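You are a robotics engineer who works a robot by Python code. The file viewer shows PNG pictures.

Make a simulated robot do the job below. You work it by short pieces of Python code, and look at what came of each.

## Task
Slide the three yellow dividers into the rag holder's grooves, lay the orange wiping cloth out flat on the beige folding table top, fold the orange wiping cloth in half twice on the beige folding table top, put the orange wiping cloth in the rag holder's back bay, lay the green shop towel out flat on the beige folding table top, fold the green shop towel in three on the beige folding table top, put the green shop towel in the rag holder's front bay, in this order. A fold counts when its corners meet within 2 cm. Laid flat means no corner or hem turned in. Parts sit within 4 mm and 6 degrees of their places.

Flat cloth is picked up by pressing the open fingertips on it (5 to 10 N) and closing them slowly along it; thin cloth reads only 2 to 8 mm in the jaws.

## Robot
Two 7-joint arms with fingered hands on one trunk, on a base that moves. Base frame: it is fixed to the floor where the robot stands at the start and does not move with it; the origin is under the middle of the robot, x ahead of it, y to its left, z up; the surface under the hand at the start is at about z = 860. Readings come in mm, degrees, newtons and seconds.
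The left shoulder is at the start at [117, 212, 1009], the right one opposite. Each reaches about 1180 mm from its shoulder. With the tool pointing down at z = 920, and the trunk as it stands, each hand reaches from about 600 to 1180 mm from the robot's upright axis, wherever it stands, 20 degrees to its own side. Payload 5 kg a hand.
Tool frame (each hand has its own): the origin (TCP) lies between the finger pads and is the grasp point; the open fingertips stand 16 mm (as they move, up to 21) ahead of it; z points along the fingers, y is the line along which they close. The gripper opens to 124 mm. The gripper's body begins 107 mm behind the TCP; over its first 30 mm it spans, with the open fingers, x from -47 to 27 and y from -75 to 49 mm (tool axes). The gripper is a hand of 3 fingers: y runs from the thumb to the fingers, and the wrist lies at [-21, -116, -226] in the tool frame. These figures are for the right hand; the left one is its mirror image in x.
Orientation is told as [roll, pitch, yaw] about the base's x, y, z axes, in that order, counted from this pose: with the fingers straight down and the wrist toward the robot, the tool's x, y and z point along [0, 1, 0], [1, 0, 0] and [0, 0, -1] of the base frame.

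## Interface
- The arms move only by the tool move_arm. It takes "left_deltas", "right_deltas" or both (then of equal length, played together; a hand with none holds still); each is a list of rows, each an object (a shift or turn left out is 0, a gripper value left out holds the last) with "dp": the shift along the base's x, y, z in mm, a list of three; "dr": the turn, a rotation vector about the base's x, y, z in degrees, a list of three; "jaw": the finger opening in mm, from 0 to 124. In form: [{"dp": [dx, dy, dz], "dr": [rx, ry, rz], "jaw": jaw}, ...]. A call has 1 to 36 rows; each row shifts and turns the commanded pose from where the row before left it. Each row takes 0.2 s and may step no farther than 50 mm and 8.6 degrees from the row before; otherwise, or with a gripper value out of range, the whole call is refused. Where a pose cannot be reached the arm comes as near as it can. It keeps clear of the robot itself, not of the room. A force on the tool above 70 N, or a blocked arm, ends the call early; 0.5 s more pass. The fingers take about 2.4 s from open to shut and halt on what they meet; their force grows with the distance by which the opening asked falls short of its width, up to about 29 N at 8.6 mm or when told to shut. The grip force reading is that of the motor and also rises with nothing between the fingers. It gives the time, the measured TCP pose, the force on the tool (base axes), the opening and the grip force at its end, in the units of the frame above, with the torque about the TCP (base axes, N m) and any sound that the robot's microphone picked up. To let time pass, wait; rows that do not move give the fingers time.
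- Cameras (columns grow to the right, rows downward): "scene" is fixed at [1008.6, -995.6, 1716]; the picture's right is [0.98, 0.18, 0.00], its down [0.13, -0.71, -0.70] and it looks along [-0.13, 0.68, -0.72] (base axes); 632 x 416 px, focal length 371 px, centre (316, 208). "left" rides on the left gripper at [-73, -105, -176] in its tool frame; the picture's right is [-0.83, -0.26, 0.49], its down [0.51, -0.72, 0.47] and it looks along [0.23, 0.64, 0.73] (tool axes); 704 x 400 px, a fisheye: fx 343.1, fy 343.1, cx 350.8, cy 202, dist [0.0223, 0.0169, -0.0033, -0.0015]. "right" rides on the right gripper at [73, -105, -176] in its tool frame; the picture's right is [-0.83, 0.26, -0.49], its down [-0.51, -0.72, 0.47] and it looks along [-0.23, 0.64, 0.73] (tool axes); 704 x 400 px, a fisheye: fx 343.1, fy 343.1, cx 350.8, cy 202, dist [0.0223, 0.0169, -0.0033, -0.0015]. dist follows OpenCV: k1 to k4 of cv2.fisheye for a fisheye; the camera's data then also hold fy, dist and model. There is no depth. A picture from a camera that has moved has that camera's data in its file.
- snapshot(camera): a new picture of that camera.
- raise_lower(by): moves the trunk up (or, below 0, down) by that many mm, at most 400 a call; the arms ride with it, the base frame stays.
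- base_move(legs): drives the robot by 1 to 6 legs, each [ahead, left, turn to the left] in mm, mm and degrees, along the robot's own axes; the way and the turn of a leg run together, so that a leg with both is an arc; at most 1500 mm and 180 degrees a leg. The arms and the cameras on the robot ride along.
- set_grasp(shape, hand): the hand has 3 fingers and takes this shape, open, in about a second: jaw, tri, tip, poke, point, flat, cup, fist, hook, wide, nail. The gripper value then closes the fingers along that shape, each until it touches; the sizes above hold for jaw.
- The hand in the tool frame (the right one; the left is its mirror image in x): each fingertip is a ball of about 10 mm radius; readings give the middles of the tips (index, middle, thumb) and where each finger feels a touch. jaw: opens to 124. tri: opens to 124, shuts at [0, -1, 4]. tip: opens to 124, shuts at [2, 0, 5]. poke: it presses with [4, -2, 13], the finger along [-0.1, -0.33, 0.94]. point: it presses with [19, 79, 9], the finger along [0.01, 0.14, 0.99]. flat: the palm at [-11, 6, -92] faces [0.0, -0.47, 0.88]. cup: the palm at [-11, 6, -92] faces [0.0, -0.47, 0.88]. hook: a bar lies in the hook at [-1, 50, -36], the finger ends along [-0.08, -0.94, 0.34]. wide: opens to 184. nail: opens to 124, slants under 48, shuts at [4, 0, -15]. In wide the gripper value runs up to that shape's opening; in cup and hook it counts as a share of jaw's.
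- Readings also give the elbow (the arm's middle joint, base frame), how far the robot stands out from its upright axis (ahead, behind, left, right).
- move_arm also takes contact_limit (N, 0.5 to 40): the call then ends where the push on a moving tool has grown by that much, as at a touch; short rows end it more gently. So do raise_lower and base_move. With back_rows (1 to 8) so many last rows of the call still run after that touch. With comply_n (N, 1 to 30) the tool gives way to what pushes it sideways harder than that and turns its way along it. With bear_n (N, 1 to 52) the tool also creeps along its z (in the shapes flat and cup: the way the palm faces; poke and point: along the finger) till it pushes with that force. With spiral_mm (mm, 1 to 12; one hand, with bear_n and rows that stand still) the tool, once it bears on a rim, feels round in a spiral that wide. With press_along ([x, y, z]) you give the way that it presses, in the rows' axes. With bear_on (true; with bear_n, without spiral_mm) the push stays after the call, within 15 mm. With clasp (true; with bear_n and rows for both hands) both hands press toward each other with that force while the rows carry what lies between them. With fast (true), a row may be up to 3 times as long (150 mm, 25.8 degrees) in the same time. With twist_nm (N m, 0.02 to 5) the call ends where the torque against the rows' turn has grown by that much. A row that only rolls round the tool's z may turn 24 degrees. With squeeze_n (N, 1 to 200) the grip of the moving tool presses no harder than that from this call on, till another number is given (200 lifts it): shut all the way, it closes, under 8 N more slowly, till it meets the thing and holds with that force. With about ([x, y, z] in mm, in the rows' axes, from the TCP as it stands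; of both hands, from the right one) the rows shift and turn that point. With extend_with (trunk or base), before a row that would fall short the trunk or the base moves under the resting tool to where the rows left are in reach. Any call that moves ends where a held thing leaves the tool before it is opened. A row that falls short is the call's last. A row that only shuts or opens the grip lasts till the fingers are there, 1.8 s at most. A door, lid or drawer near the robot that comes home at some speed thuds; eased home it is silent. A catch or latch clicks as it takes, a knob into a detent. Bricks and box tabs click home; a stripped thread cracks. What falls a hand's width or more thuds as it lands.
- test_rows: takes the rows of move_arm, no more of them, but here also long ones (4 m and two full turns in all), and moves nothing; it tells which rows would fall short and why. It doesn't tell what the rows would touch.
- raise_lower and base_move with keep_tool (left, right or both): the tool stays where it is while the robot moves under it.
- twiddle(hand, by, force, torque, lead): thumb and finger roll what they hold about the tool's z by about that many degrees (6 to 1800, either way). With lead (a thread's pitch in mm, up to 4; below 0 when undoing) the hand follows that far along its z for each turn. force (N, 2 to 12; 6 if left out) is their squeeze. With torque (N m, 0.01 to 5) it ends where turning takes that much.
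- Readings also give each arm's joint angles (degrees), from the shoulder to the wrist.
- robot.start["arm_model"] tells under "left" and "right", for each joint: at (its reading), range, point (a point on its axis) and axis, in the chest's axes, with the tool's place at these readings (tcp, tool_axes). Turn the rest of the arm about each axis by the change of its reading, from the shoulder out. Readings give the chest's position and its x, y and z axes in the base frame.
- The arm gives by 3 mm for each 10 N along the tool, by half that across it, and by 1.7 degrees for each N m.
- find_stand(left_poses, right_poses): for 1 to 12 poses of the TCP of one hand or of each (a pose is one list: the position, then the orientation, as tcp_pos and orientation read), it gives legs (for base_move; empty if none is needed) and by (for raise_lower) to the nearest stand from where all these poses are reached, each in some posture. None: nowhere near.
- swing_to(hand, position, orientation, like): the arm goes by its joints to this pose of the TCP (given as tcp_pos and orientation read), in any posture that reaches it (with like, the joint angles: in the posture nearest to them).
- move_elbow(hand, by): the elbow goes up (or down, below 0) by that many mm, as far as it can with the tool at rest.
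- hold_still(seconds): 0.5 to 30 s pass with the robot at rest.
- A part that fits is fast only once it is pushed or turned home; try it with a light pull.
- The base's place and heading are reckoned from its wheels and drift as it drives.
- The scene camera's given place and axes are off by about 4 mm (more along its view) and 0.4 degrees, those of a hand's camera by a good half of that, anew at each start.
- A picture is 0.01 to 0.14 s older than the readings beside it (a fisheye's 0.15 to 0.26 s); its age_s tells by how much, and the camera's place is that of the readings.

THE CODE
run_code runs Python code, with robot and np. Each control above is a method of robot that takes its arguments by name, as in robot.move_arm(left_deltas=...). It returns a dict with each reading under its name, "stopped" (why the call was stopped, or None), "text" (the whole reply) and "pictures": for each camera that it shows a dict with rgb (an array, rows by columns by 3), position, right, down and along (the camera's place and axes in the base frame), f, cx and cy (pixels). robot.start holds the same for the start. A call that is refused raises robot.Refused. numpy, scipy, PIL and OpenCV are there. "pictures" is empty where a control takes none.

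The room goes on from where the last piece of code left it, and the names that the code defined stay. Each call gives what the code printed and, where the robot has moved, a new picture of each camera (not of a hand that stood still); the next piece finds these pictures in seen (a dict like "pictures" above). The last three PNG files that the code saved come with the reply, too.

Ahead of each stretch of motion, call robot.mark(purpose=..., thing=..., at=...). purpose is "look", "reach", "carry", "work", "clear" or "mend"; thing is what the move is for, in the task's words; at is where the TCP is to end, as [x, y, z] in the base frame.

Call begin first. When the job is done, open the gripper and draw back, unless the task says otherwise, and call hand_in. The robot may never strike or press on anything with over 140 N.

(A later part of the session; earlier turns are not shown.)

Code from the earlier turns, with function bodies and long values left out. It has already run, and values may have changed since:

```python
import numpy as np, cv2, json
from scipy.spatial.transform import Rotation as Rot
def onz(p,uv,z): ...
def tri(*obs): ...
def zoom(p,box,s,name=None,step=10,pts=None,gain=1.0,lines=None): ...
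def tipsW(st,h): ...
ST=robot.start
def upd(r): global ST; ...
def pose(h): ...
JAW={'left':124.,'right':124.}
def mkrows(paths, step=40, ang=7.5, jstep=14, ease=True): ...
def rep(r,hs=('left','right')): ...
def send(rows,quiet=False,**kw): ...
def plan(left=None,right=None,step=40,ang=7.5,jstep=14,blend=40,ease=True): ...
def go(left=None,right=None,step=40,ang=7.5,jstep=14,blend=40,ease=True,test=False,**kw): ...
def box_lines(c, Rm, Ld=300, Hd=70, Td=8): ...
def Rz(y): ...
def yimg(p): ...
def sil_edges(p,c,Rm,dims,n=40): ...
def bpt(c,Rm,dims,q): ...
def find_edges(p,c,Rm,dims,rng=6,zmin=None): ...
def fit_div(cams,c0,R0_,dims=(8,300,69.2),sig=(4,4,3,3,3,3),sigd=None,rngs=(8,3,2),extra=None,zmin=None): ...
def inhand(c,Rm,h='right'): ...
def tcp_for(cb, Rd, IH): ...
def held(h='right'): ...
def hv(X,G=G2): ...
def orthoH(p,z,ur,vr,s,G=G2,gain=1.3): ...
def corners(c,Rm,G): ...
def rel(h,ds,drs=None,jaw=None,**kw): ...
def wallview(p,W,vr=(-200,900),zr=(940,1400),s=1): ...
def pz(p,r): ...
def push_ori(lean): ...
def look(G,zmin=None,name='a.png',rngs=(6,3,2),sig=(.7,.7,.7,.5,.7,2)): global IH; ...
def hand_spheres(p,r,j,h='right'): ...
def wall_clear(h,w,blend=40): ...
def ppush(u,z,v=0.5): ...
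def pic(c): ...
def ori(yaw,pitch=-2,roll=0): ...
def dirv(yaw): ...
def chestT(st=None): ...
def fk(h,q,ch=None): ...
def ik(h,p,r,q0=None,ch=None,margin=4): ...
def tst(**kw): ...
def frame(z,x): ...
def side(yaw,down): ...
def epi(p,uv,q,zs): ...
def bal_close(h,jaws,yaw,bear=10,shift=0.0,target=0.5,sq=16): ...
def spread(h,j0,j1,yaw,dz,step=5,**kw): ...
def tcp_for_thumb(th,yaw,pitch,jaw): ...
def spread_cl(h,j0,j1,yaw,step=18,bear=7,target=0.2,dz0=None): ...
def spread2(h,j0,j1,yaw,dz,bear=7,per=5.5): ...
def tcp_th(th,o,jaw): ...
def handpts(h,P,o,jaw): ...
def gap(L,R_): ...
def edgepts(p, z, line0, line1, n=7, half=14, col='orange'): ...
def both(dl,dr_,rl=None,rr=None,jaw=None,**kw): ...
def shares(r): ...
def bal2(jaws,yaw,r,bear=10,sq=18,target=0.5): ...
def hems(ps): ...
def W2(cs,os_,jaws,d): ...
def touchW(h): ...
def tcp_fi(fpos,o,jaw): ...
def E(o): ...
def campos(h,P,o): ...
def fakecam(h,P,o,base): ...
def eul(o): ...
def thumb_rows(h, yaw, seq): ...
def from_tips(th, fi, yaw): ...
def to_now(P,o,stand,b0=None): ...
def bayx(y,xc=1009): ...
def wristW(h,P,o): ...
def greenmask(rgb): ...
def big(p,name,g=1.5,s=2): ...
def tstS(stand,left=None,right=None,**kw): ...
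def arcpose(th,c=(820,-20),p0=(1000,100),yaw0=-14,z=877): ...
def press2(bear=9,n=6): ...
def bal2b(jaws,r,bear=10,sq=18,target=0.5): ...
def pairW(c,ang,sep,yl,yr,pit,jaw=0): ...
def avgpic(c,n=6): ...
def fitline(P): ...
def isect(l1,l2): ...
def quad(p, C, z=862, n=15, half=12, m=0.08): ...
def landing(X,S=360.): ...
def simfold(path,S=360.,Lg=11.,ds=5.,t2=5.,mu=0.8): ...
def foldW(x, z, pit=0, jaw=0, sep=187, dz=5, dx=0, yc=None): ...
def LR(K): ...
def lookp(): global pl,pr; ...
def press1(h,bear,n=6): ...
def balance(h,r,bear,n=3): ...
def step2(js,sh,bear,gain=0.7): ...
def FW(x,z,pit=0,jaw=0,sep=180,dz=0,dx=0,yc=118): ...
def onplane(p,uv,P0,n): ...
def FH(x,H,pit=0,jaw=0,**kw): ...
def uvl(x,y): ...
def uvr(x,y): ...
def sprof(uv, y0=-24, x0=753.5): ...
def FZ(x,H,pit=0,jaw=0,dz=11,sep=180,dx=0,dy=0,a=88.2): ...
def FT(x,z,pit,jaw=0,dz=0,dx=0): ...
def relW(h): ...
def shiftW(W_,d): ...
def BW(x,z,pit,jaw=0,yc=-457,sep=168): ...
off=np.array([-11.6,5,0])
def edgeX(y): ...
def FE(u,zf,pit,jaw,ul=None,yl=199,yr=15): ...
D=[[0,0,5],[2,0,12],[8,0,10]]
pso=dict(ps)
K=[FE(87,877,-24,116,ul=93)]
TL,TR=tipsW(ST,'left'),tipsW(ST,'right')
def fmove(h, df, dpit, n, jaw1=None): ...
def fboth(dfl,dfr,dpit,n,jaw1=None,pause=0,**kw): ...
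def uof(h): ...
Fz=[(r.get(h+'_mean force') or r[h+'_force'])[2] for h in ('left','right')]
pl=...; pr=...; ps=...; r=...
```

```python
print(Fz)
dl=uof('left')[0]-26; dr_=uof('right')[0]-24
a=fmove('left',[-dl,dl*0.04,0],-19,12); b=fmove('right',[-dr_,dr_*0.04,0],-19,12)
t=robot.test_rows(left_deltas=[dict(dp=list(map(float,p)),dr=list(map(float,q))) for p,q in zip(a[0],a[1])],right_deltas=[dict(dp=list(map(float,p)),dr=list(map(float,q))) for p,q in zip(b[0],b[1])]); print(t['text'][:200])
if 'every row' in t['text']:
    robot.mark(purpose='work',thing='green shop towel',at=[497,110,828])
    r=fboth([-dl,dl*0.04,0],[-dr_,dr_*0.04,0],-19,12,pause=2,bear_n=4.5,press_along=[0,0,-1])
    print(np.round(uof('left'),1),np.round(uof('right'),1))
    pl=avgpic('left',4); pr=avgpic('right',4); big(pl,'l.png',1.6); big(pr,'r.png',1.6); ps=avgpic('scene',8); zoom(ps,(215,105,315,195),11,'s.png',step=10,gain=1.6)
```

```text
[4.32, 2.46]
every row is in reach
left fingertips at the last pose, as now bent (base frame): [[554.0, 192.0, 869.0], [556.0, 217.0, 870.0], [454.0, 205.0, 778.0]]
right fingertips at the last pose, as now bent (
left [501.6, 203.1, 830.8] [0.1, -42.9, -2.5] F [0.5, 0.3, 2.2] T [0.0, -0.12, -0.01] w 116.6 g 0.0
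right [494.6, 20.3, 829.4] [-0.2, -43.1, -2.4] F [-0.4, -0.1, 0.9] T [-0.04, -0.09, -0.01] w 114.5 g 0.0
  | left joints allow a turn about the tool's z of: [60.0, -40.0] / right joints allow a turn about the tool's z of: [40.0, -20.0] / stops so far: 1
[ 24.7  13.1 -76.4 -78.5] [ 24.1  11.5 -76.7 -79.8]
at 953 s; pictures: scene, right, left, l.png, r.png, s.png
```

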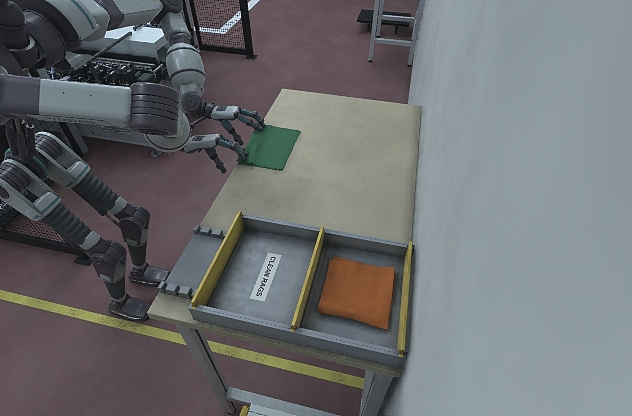

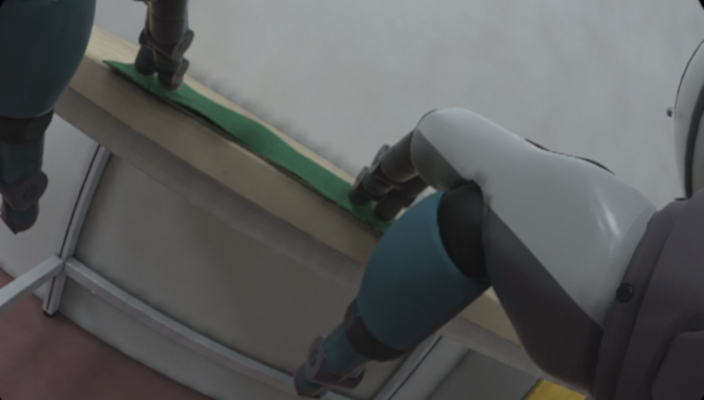

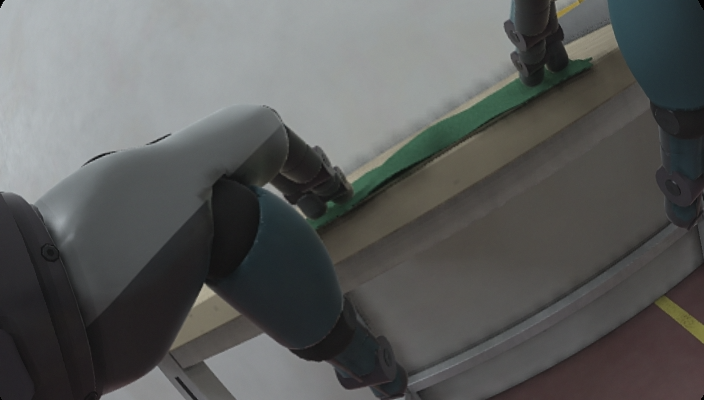

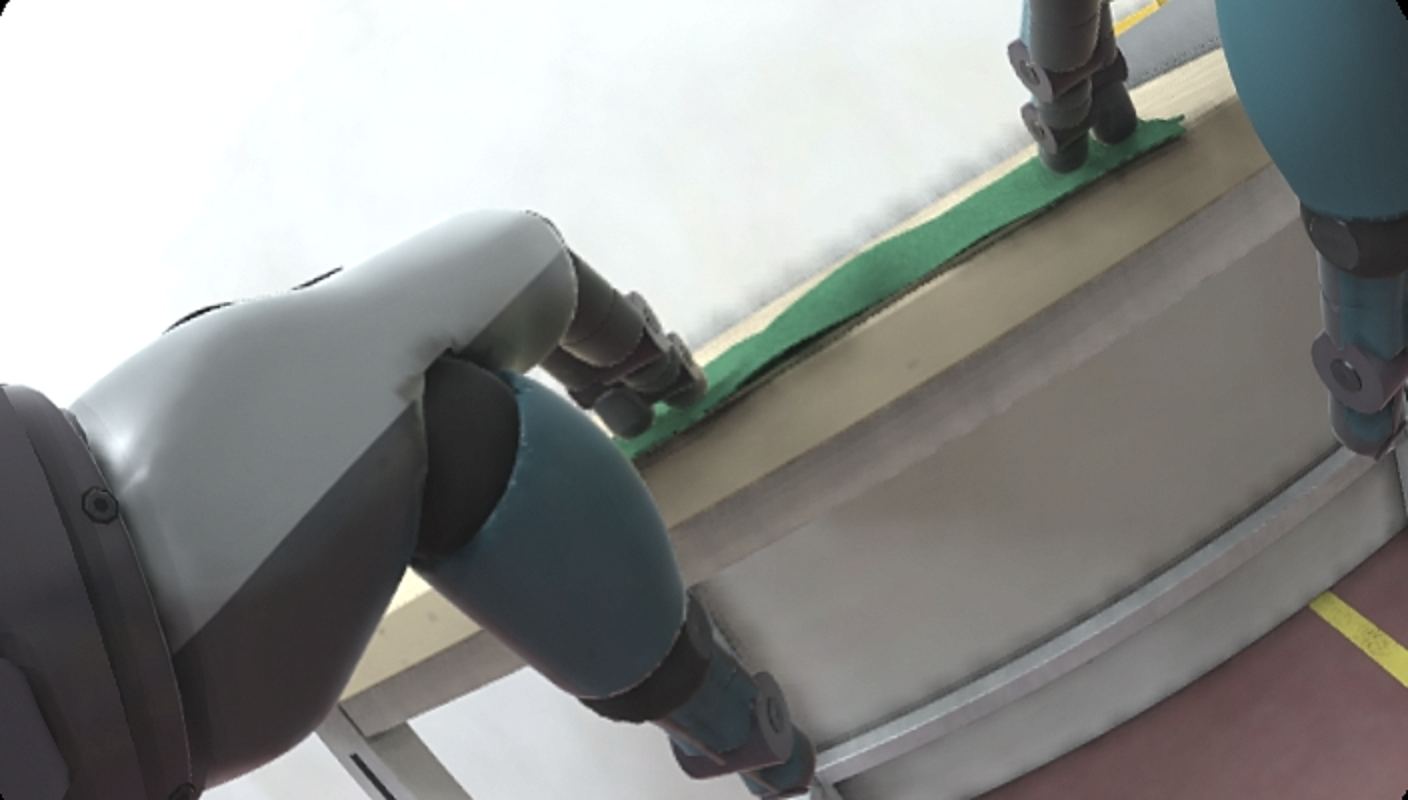

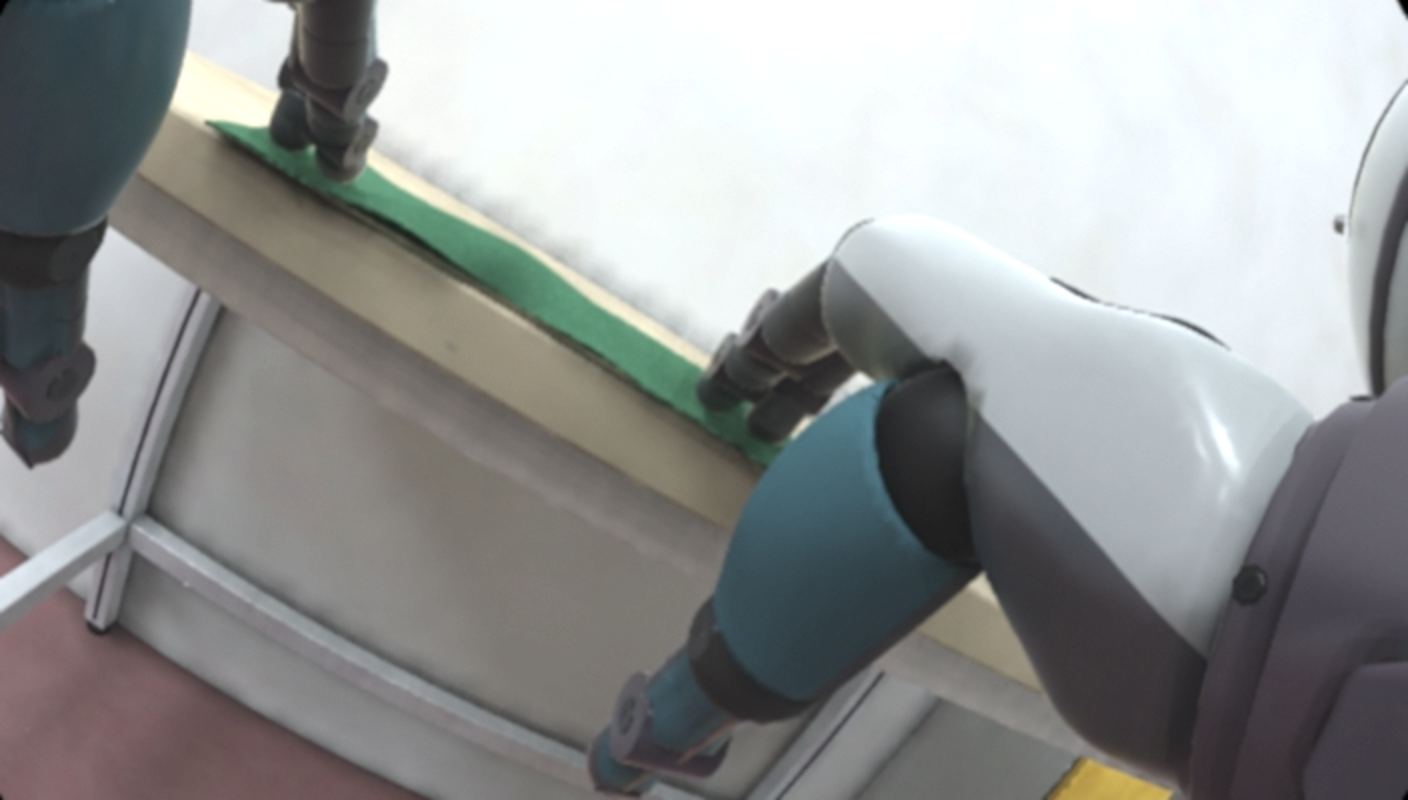

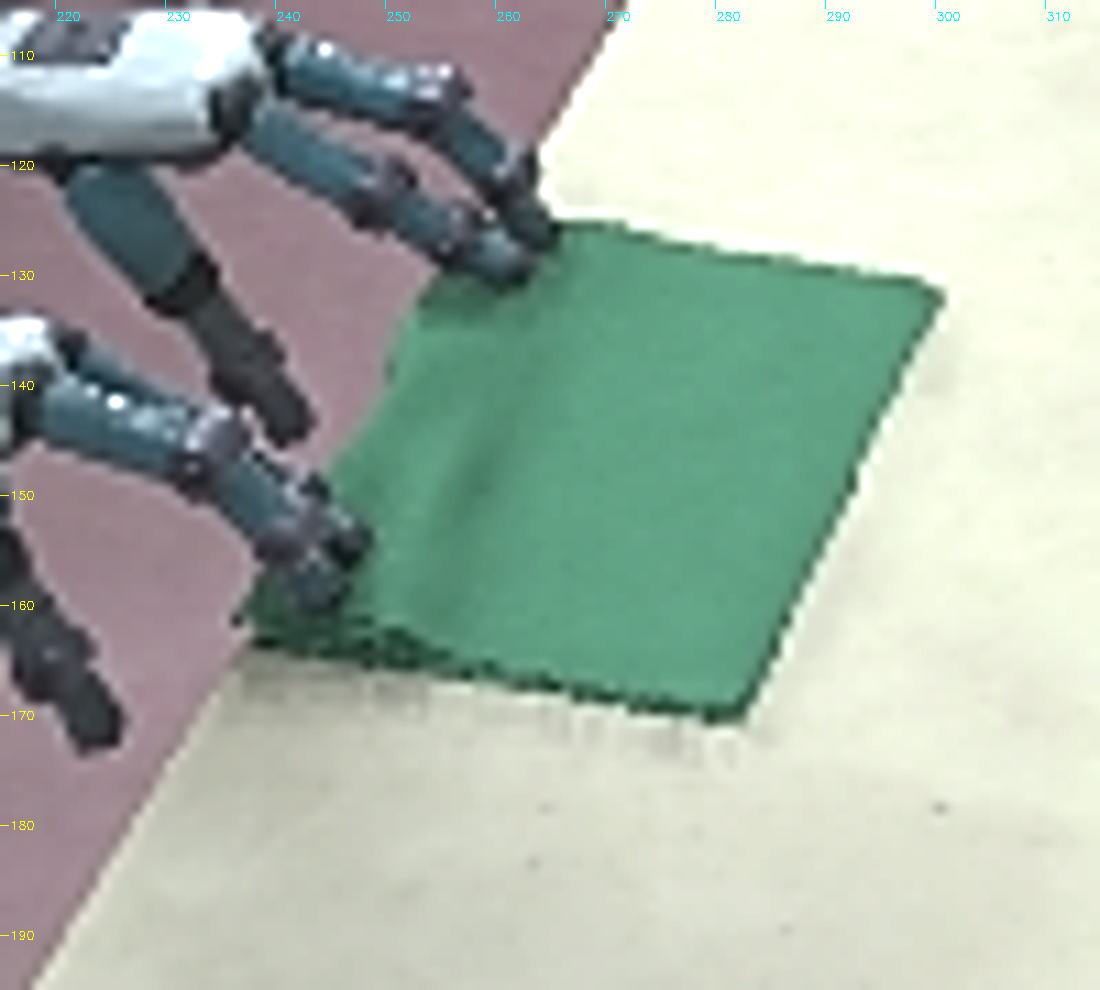

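```python
robot.mark(purpose='reach',thing='green shop towel',at=[524,110,856])
ul,ur=uof('left')[0],uof('right')[0]
r=fboth([19-ul,0,-0.8],[19-ur,0,-0.5],-2,12,jaw1=32,pause=2,bear_n=3.5,press_along=[0,0,-1],squeeze_n=20)
print(np.round(uof('left'),1),np.round(uof('right'),1))
lookp(); ps=avgpic('scene',8); zoom(ps,(215,105,315,195),11,'s.png',step=10,gain=1.6)
```

```text
left [526.2, 201.1, 857.1] [0.2, -45.1, -2.4] F [1.8, -0.1, 4.4] T [0.01, -0.1, 0.05] w 32.9 g 0.1
right [519.7, 18.3, 857.1] [0.0, -45.1, -2.4] F [1.1, -0.7, 3.4] T [-0.01, -0.05, 0.0] w 32.7 g 0.0
  | left joints allow a turn about the tool's z of: [60.0, -140.0] / right joints allow a turn about the tool's z of: [40.0, -20.0] / stops so far: 1
[ 17.2  11.2 -17.6 -20.6] [ 18.2  11.5 -16.8 -20.3]
at 957 s; pictures: scene, right, left, a.png, s.png
```

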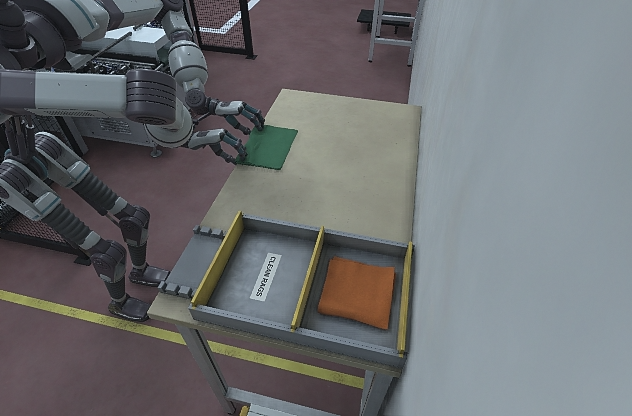

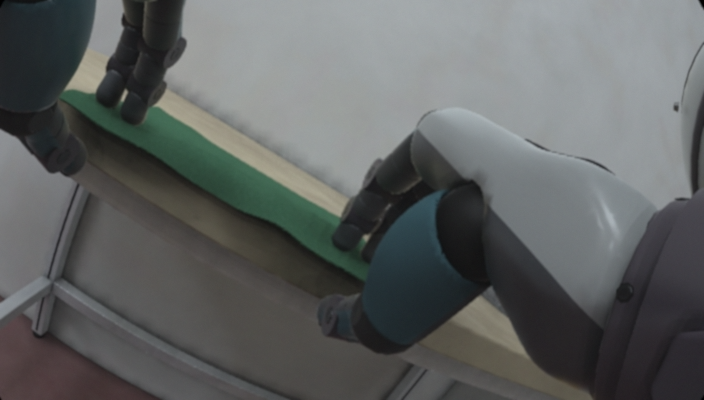

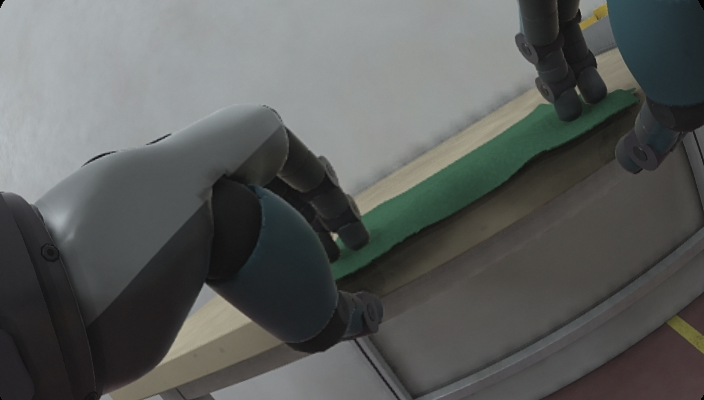

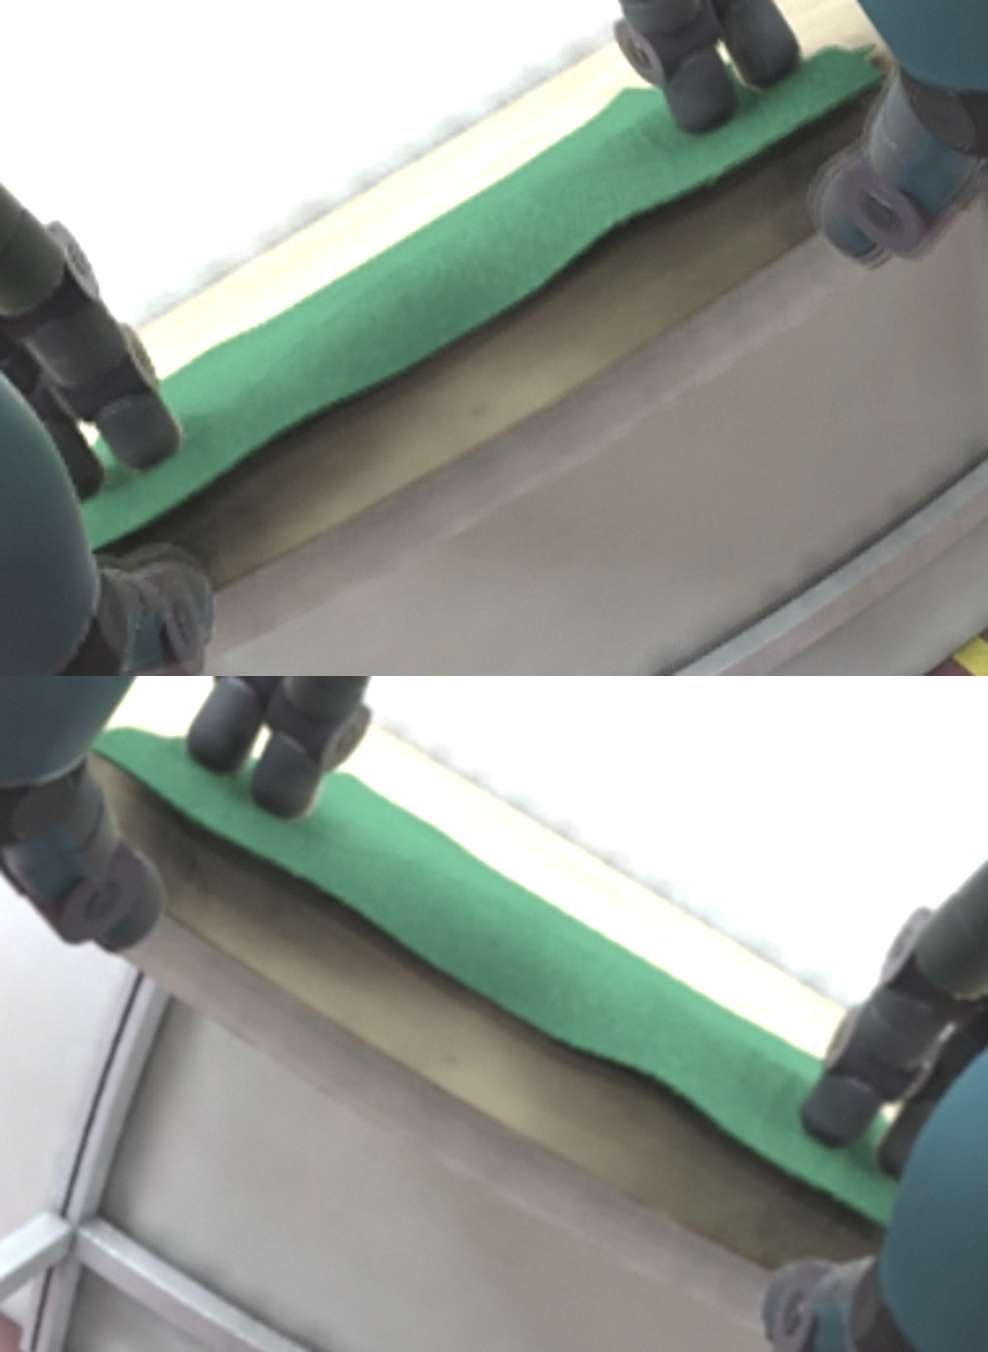

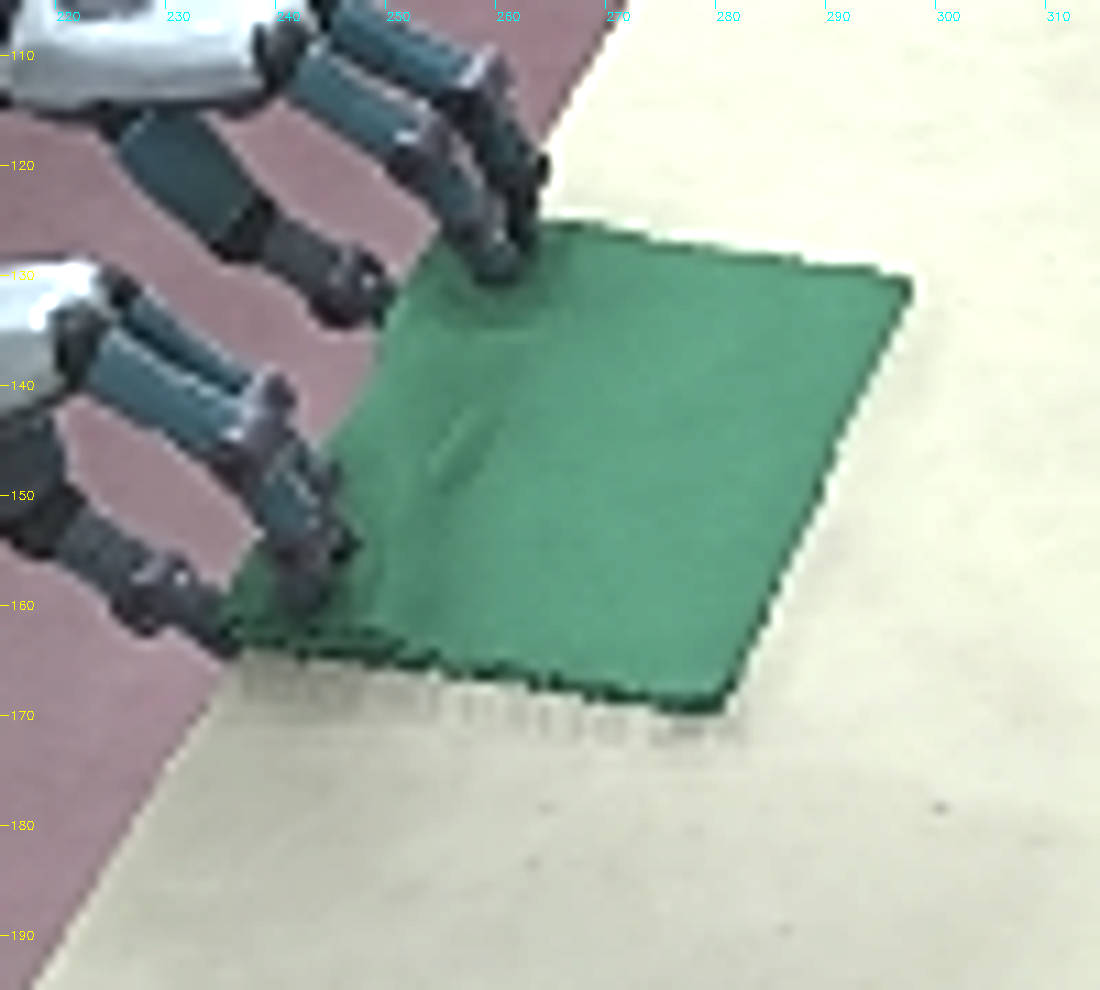

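```python
robot.mark(purpose='reach',thing='green shop towel',at=[521,110,868])
ul,ur=uof('left')[0],uof('right')[0]
r=fboth([6.5-ul,0,0],[6.5-ur,0,0],0,4,jaw1=14,pause=2,bear_n=3,press_along=[0,0,-1],squeeze_n=20)
print(np.round(uof('left'),1),np.round(uof('right'),1))
r=upd(robot.hold_still(seconds=0.5))
lookp()
```

```text
left [523.3, 201.0, 865.1] [0.2, -45.1, -2.4] F [1.7, 0.1, 7.5] T [-0.02, -0.15, 0.02] w 14.8 g 10.4
right [517.0, 17.3, 864.9] [0.0, -45.2, -2.5] F [2.3, 0.0, 7.6] T [-0.01, -0.11, 0.02] w 16.5 g 12.5
  | left joints allow a turn about the tool's z of: [60.0, -140.0] / right joints allow a turn about the tool's z of: [40.0, -20.0] / stops so far: 1
[  7.2  12.8 -11.3  -2.4] [  9.   12.4 -11.1  -1.8]
at 959 s; pictures: scene, right, left, a.png
```

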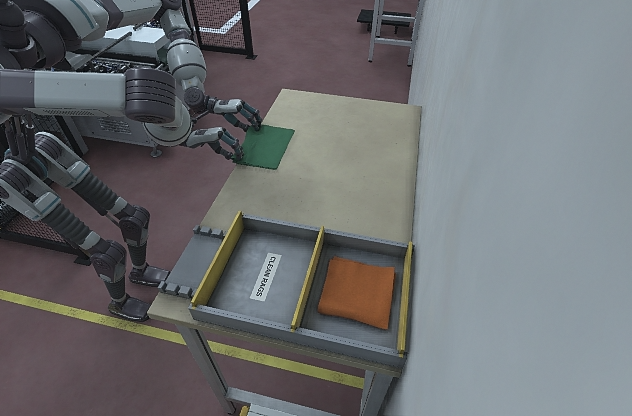

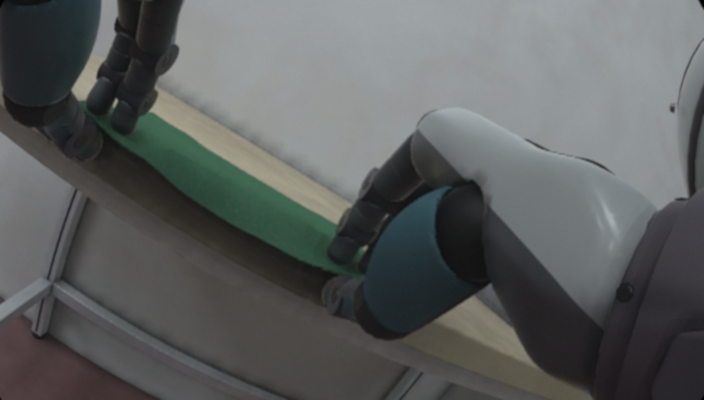

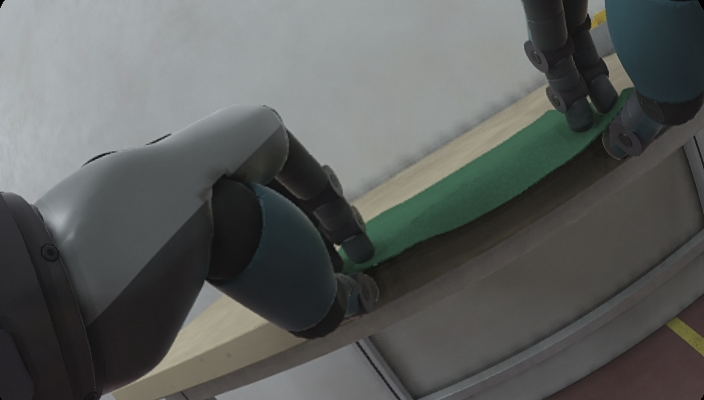

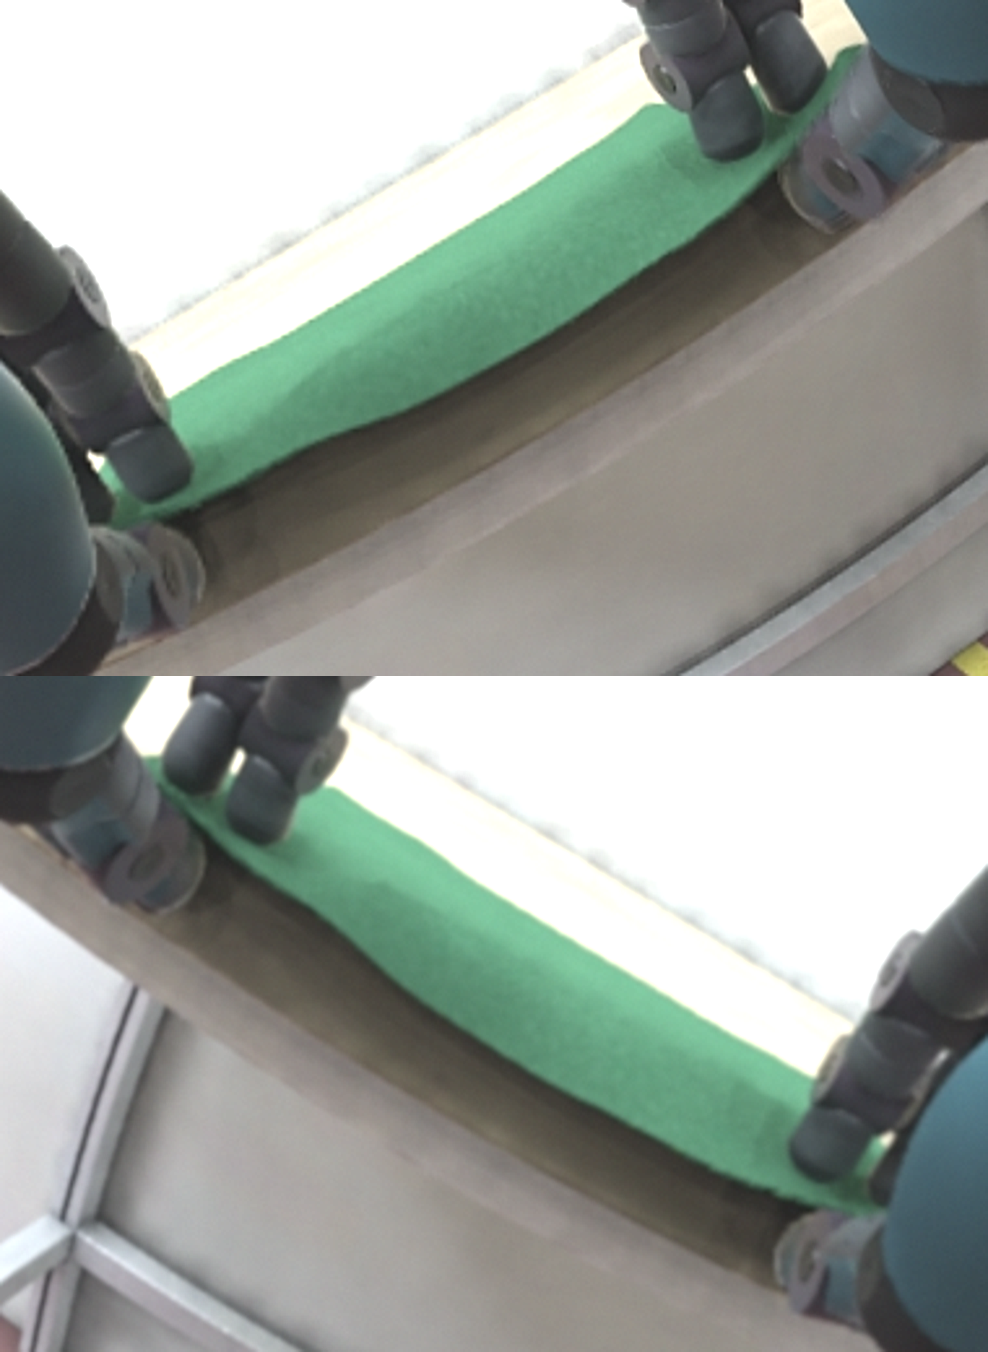

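```python
robot.mark(purpose='carry',thing='green shop towel',at=[535,109,905])
D=[[-0.5,0,0.5],[-0.5,0,0.8],[0,0,0.8],[0,0,0],[0,0,0]]
r=both(D,D,jaw=[9,4,0,0,0],squeeze_n=20)
D=[[0,0,4],[2,0,8],[5,0,12],[8,0,12]]; ax=Rot.from_euler('z',-2.3,degrees=True).apply([0,1,0]); RR=[ax*0,ax*1,ax*2,ax*2]
r=both(D,D,RR,RR)
r=upd(robot.hold_still(seconds=0.5))
lookp(); ps=avgpic('scene',8); zoom(ps,(215,105,315,195),11,'s.png',step=10,gain=1.6)
```

```text
left [521.1, 200.7, 867.4] [0.2, -45.2, -2.5] F [0.9, -0.7, 6.8] T [0.0, -0.12, -0.03] w 8.4 g 20.0
right [514.2, 18.2, 866.7] [-0.1, -45.2, -2.5] F [0.9, -0.6, 7.7] T [-0.08, -0.13, 0.0] w 9.4 g 20.4
  | left joints allow a turn about the tool's z of: [60.0, -130.0] / right joints allow a turn about the tool's z of: [40.0, -20.0] / stops so far: 1
left [536.7, 200.3, 899.4] [0.1, -39.9, -2.4] F [0.5, -0.8, -0.1] T [-0.04, 0.02, -0.01] w 8.3 g 19.4
right [529.5, 17.6, 898.7] [0.0, -39.9, -2.5] F [0.4, 0.0, -0.7] T [-0.02, -0.02, -0.01] w 8.3 g 19.9
  | left joints allow a turn about the tool's z of: [280.0, -120.0] / right joints allow a turn about the tool's z of: [40.0, -30.0] / stops so far: 1
at 963 s; pictures: scene, right, left, a.png, s.png
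```

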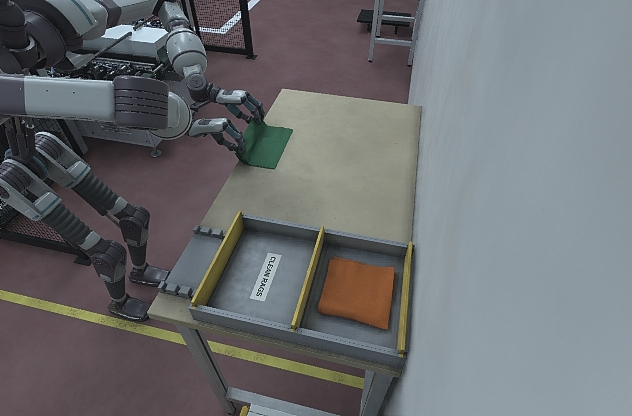

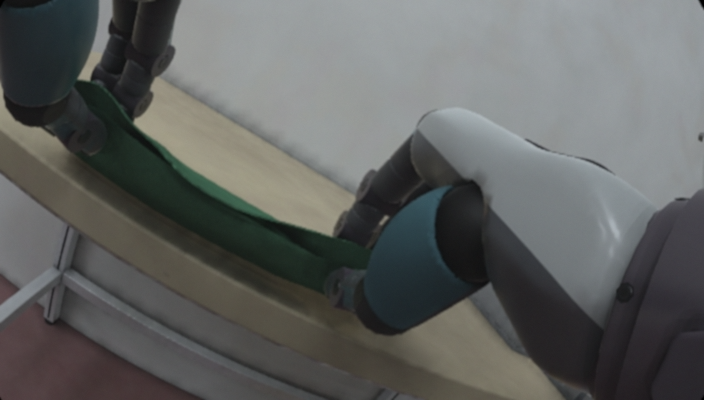

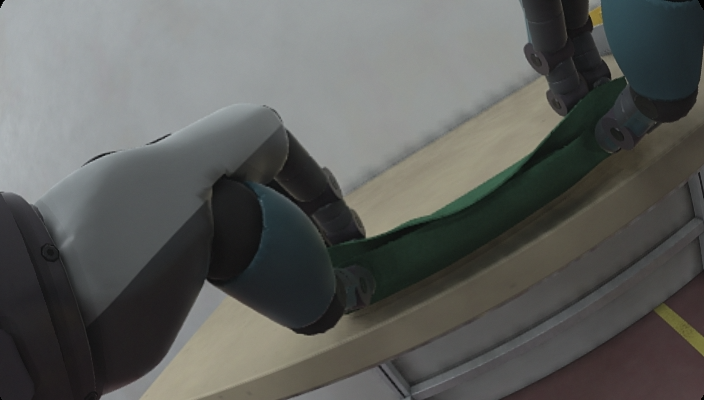

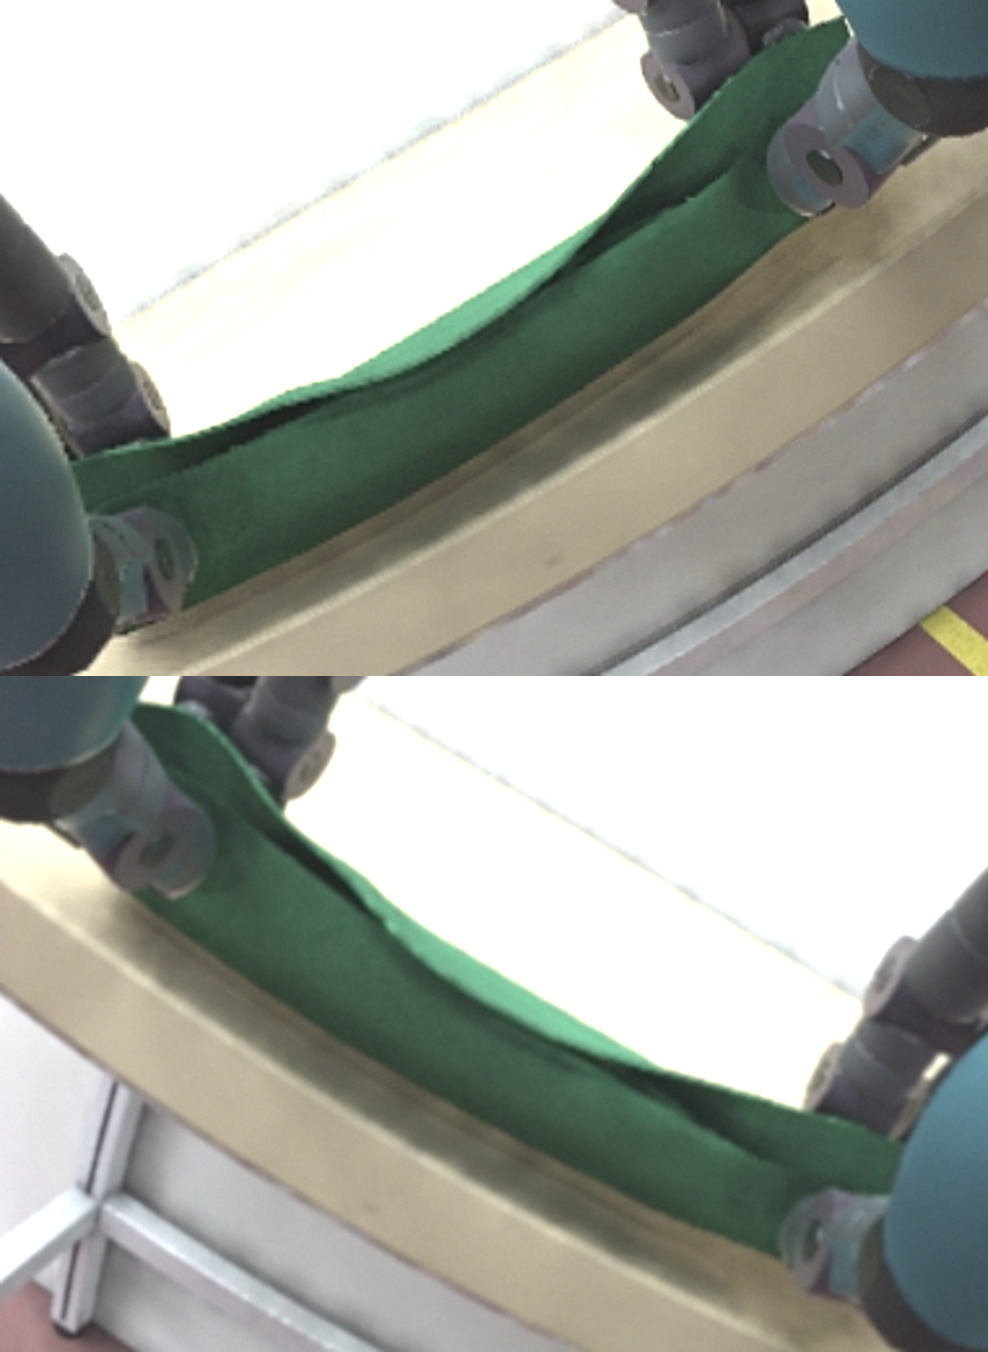

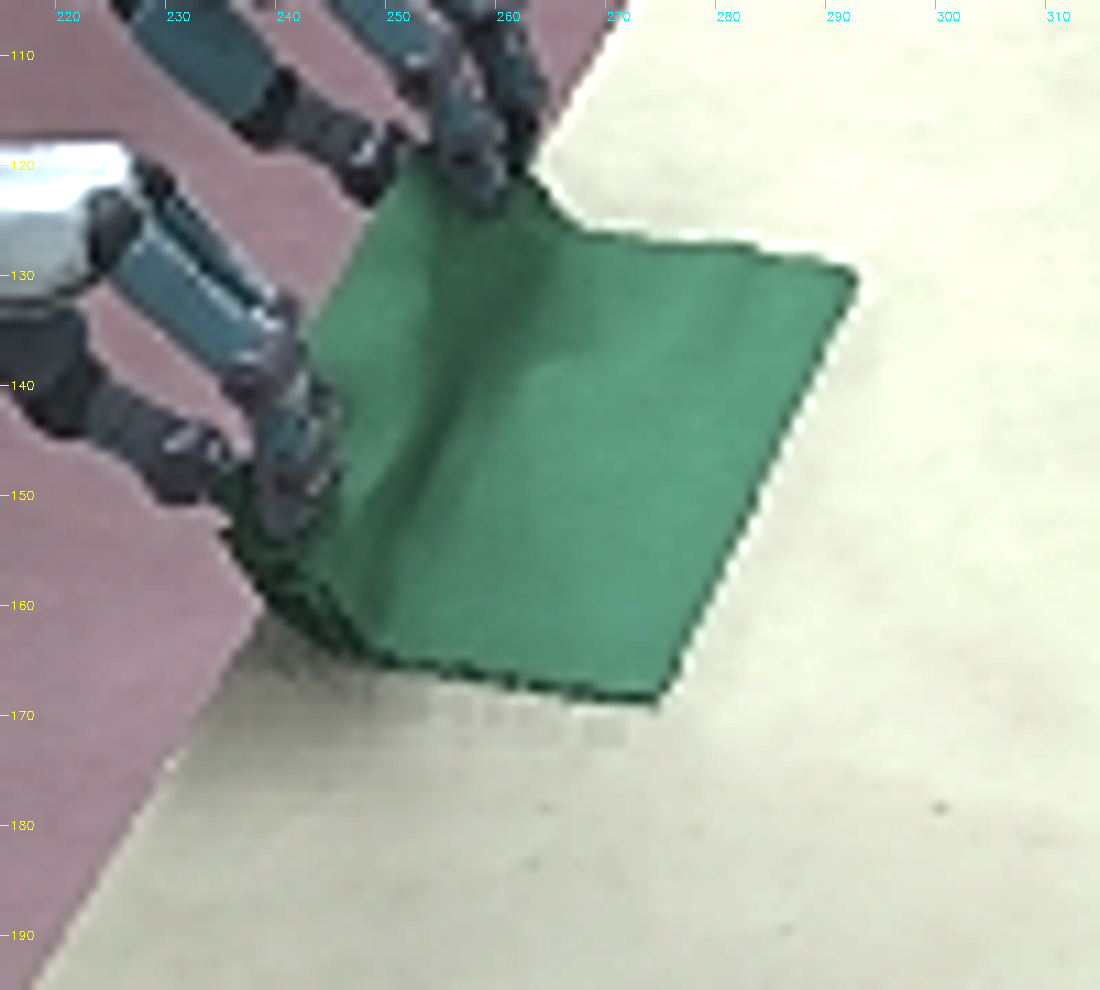

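```python
SEP=float(np.linalg.norm(pose('left')[0]-pose('right')[0])); print(SEP)
def CW(x,y,z,pit,jaw=0,dz=0,a=87.7,sep=None):
    d=(SEP if sep is None else sep)*np.array([np.cos(np.radians(a)),np.sin(np.radians(a)),0]); c=np.array([x,y,z],float)
    return (c+d/2+[0,0,dz/2],ori(a-90,pit),jaw),(c-d/2-[0,0,dz/2],ori(a-90,pit),jaw)
K1=[CW(575,107,960,-28),CW(640,104,1025,-15),CW(680,85,1075,-10),CW(720,-40,1105,-8),CW(800,-330,1105,-8),CW(835,-459,1095,-8)]
r=tst(**LR(K1),step=28,ang=4,blend=50)
if 'every row' in r['text']:
    robot.mark(purpose='carry',thing='green shop towel',at=[835,-459,1095])
    r=go(**LR(K1),step=28,ang=4,blend=50)
    r=upd(robot.hold_still(seconds=0.8))
    pl=avgpic('left',4); pr=avgpic('right',4); big(pl,'l.png',1.6); big(pr,'r.png',1.6); ps=avgpic('scene',8); zoom(ps,(170,90,380,350),4.5,'s.png',step=20,gain=1.5)
```

```text
182.83924633404067
31 rows: every row is in reach
left [840.8, -365.3, 1094.4] [0.2, -7.9, -2.3] F [0.4, -0.2, -0.6] T [-0.02, 0.01, 0.01] w 8.2 g 20.0
right [831.1, -549.2, 1096.4] [0.0, -8.0, -2.1] F [-0.2, 0.9, -1.0] T [0.05, 0.0, -0.01] w 8.1 g 20.1
  | left joints allow a turn about the tool's z of: [90.0, -50.0] / right joints allow a turn about the tool's z of: [40.0, -20.0] / stops so far: 1
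at 971 s; pictures: scene, right, left, l.png, r.png, s.png
```

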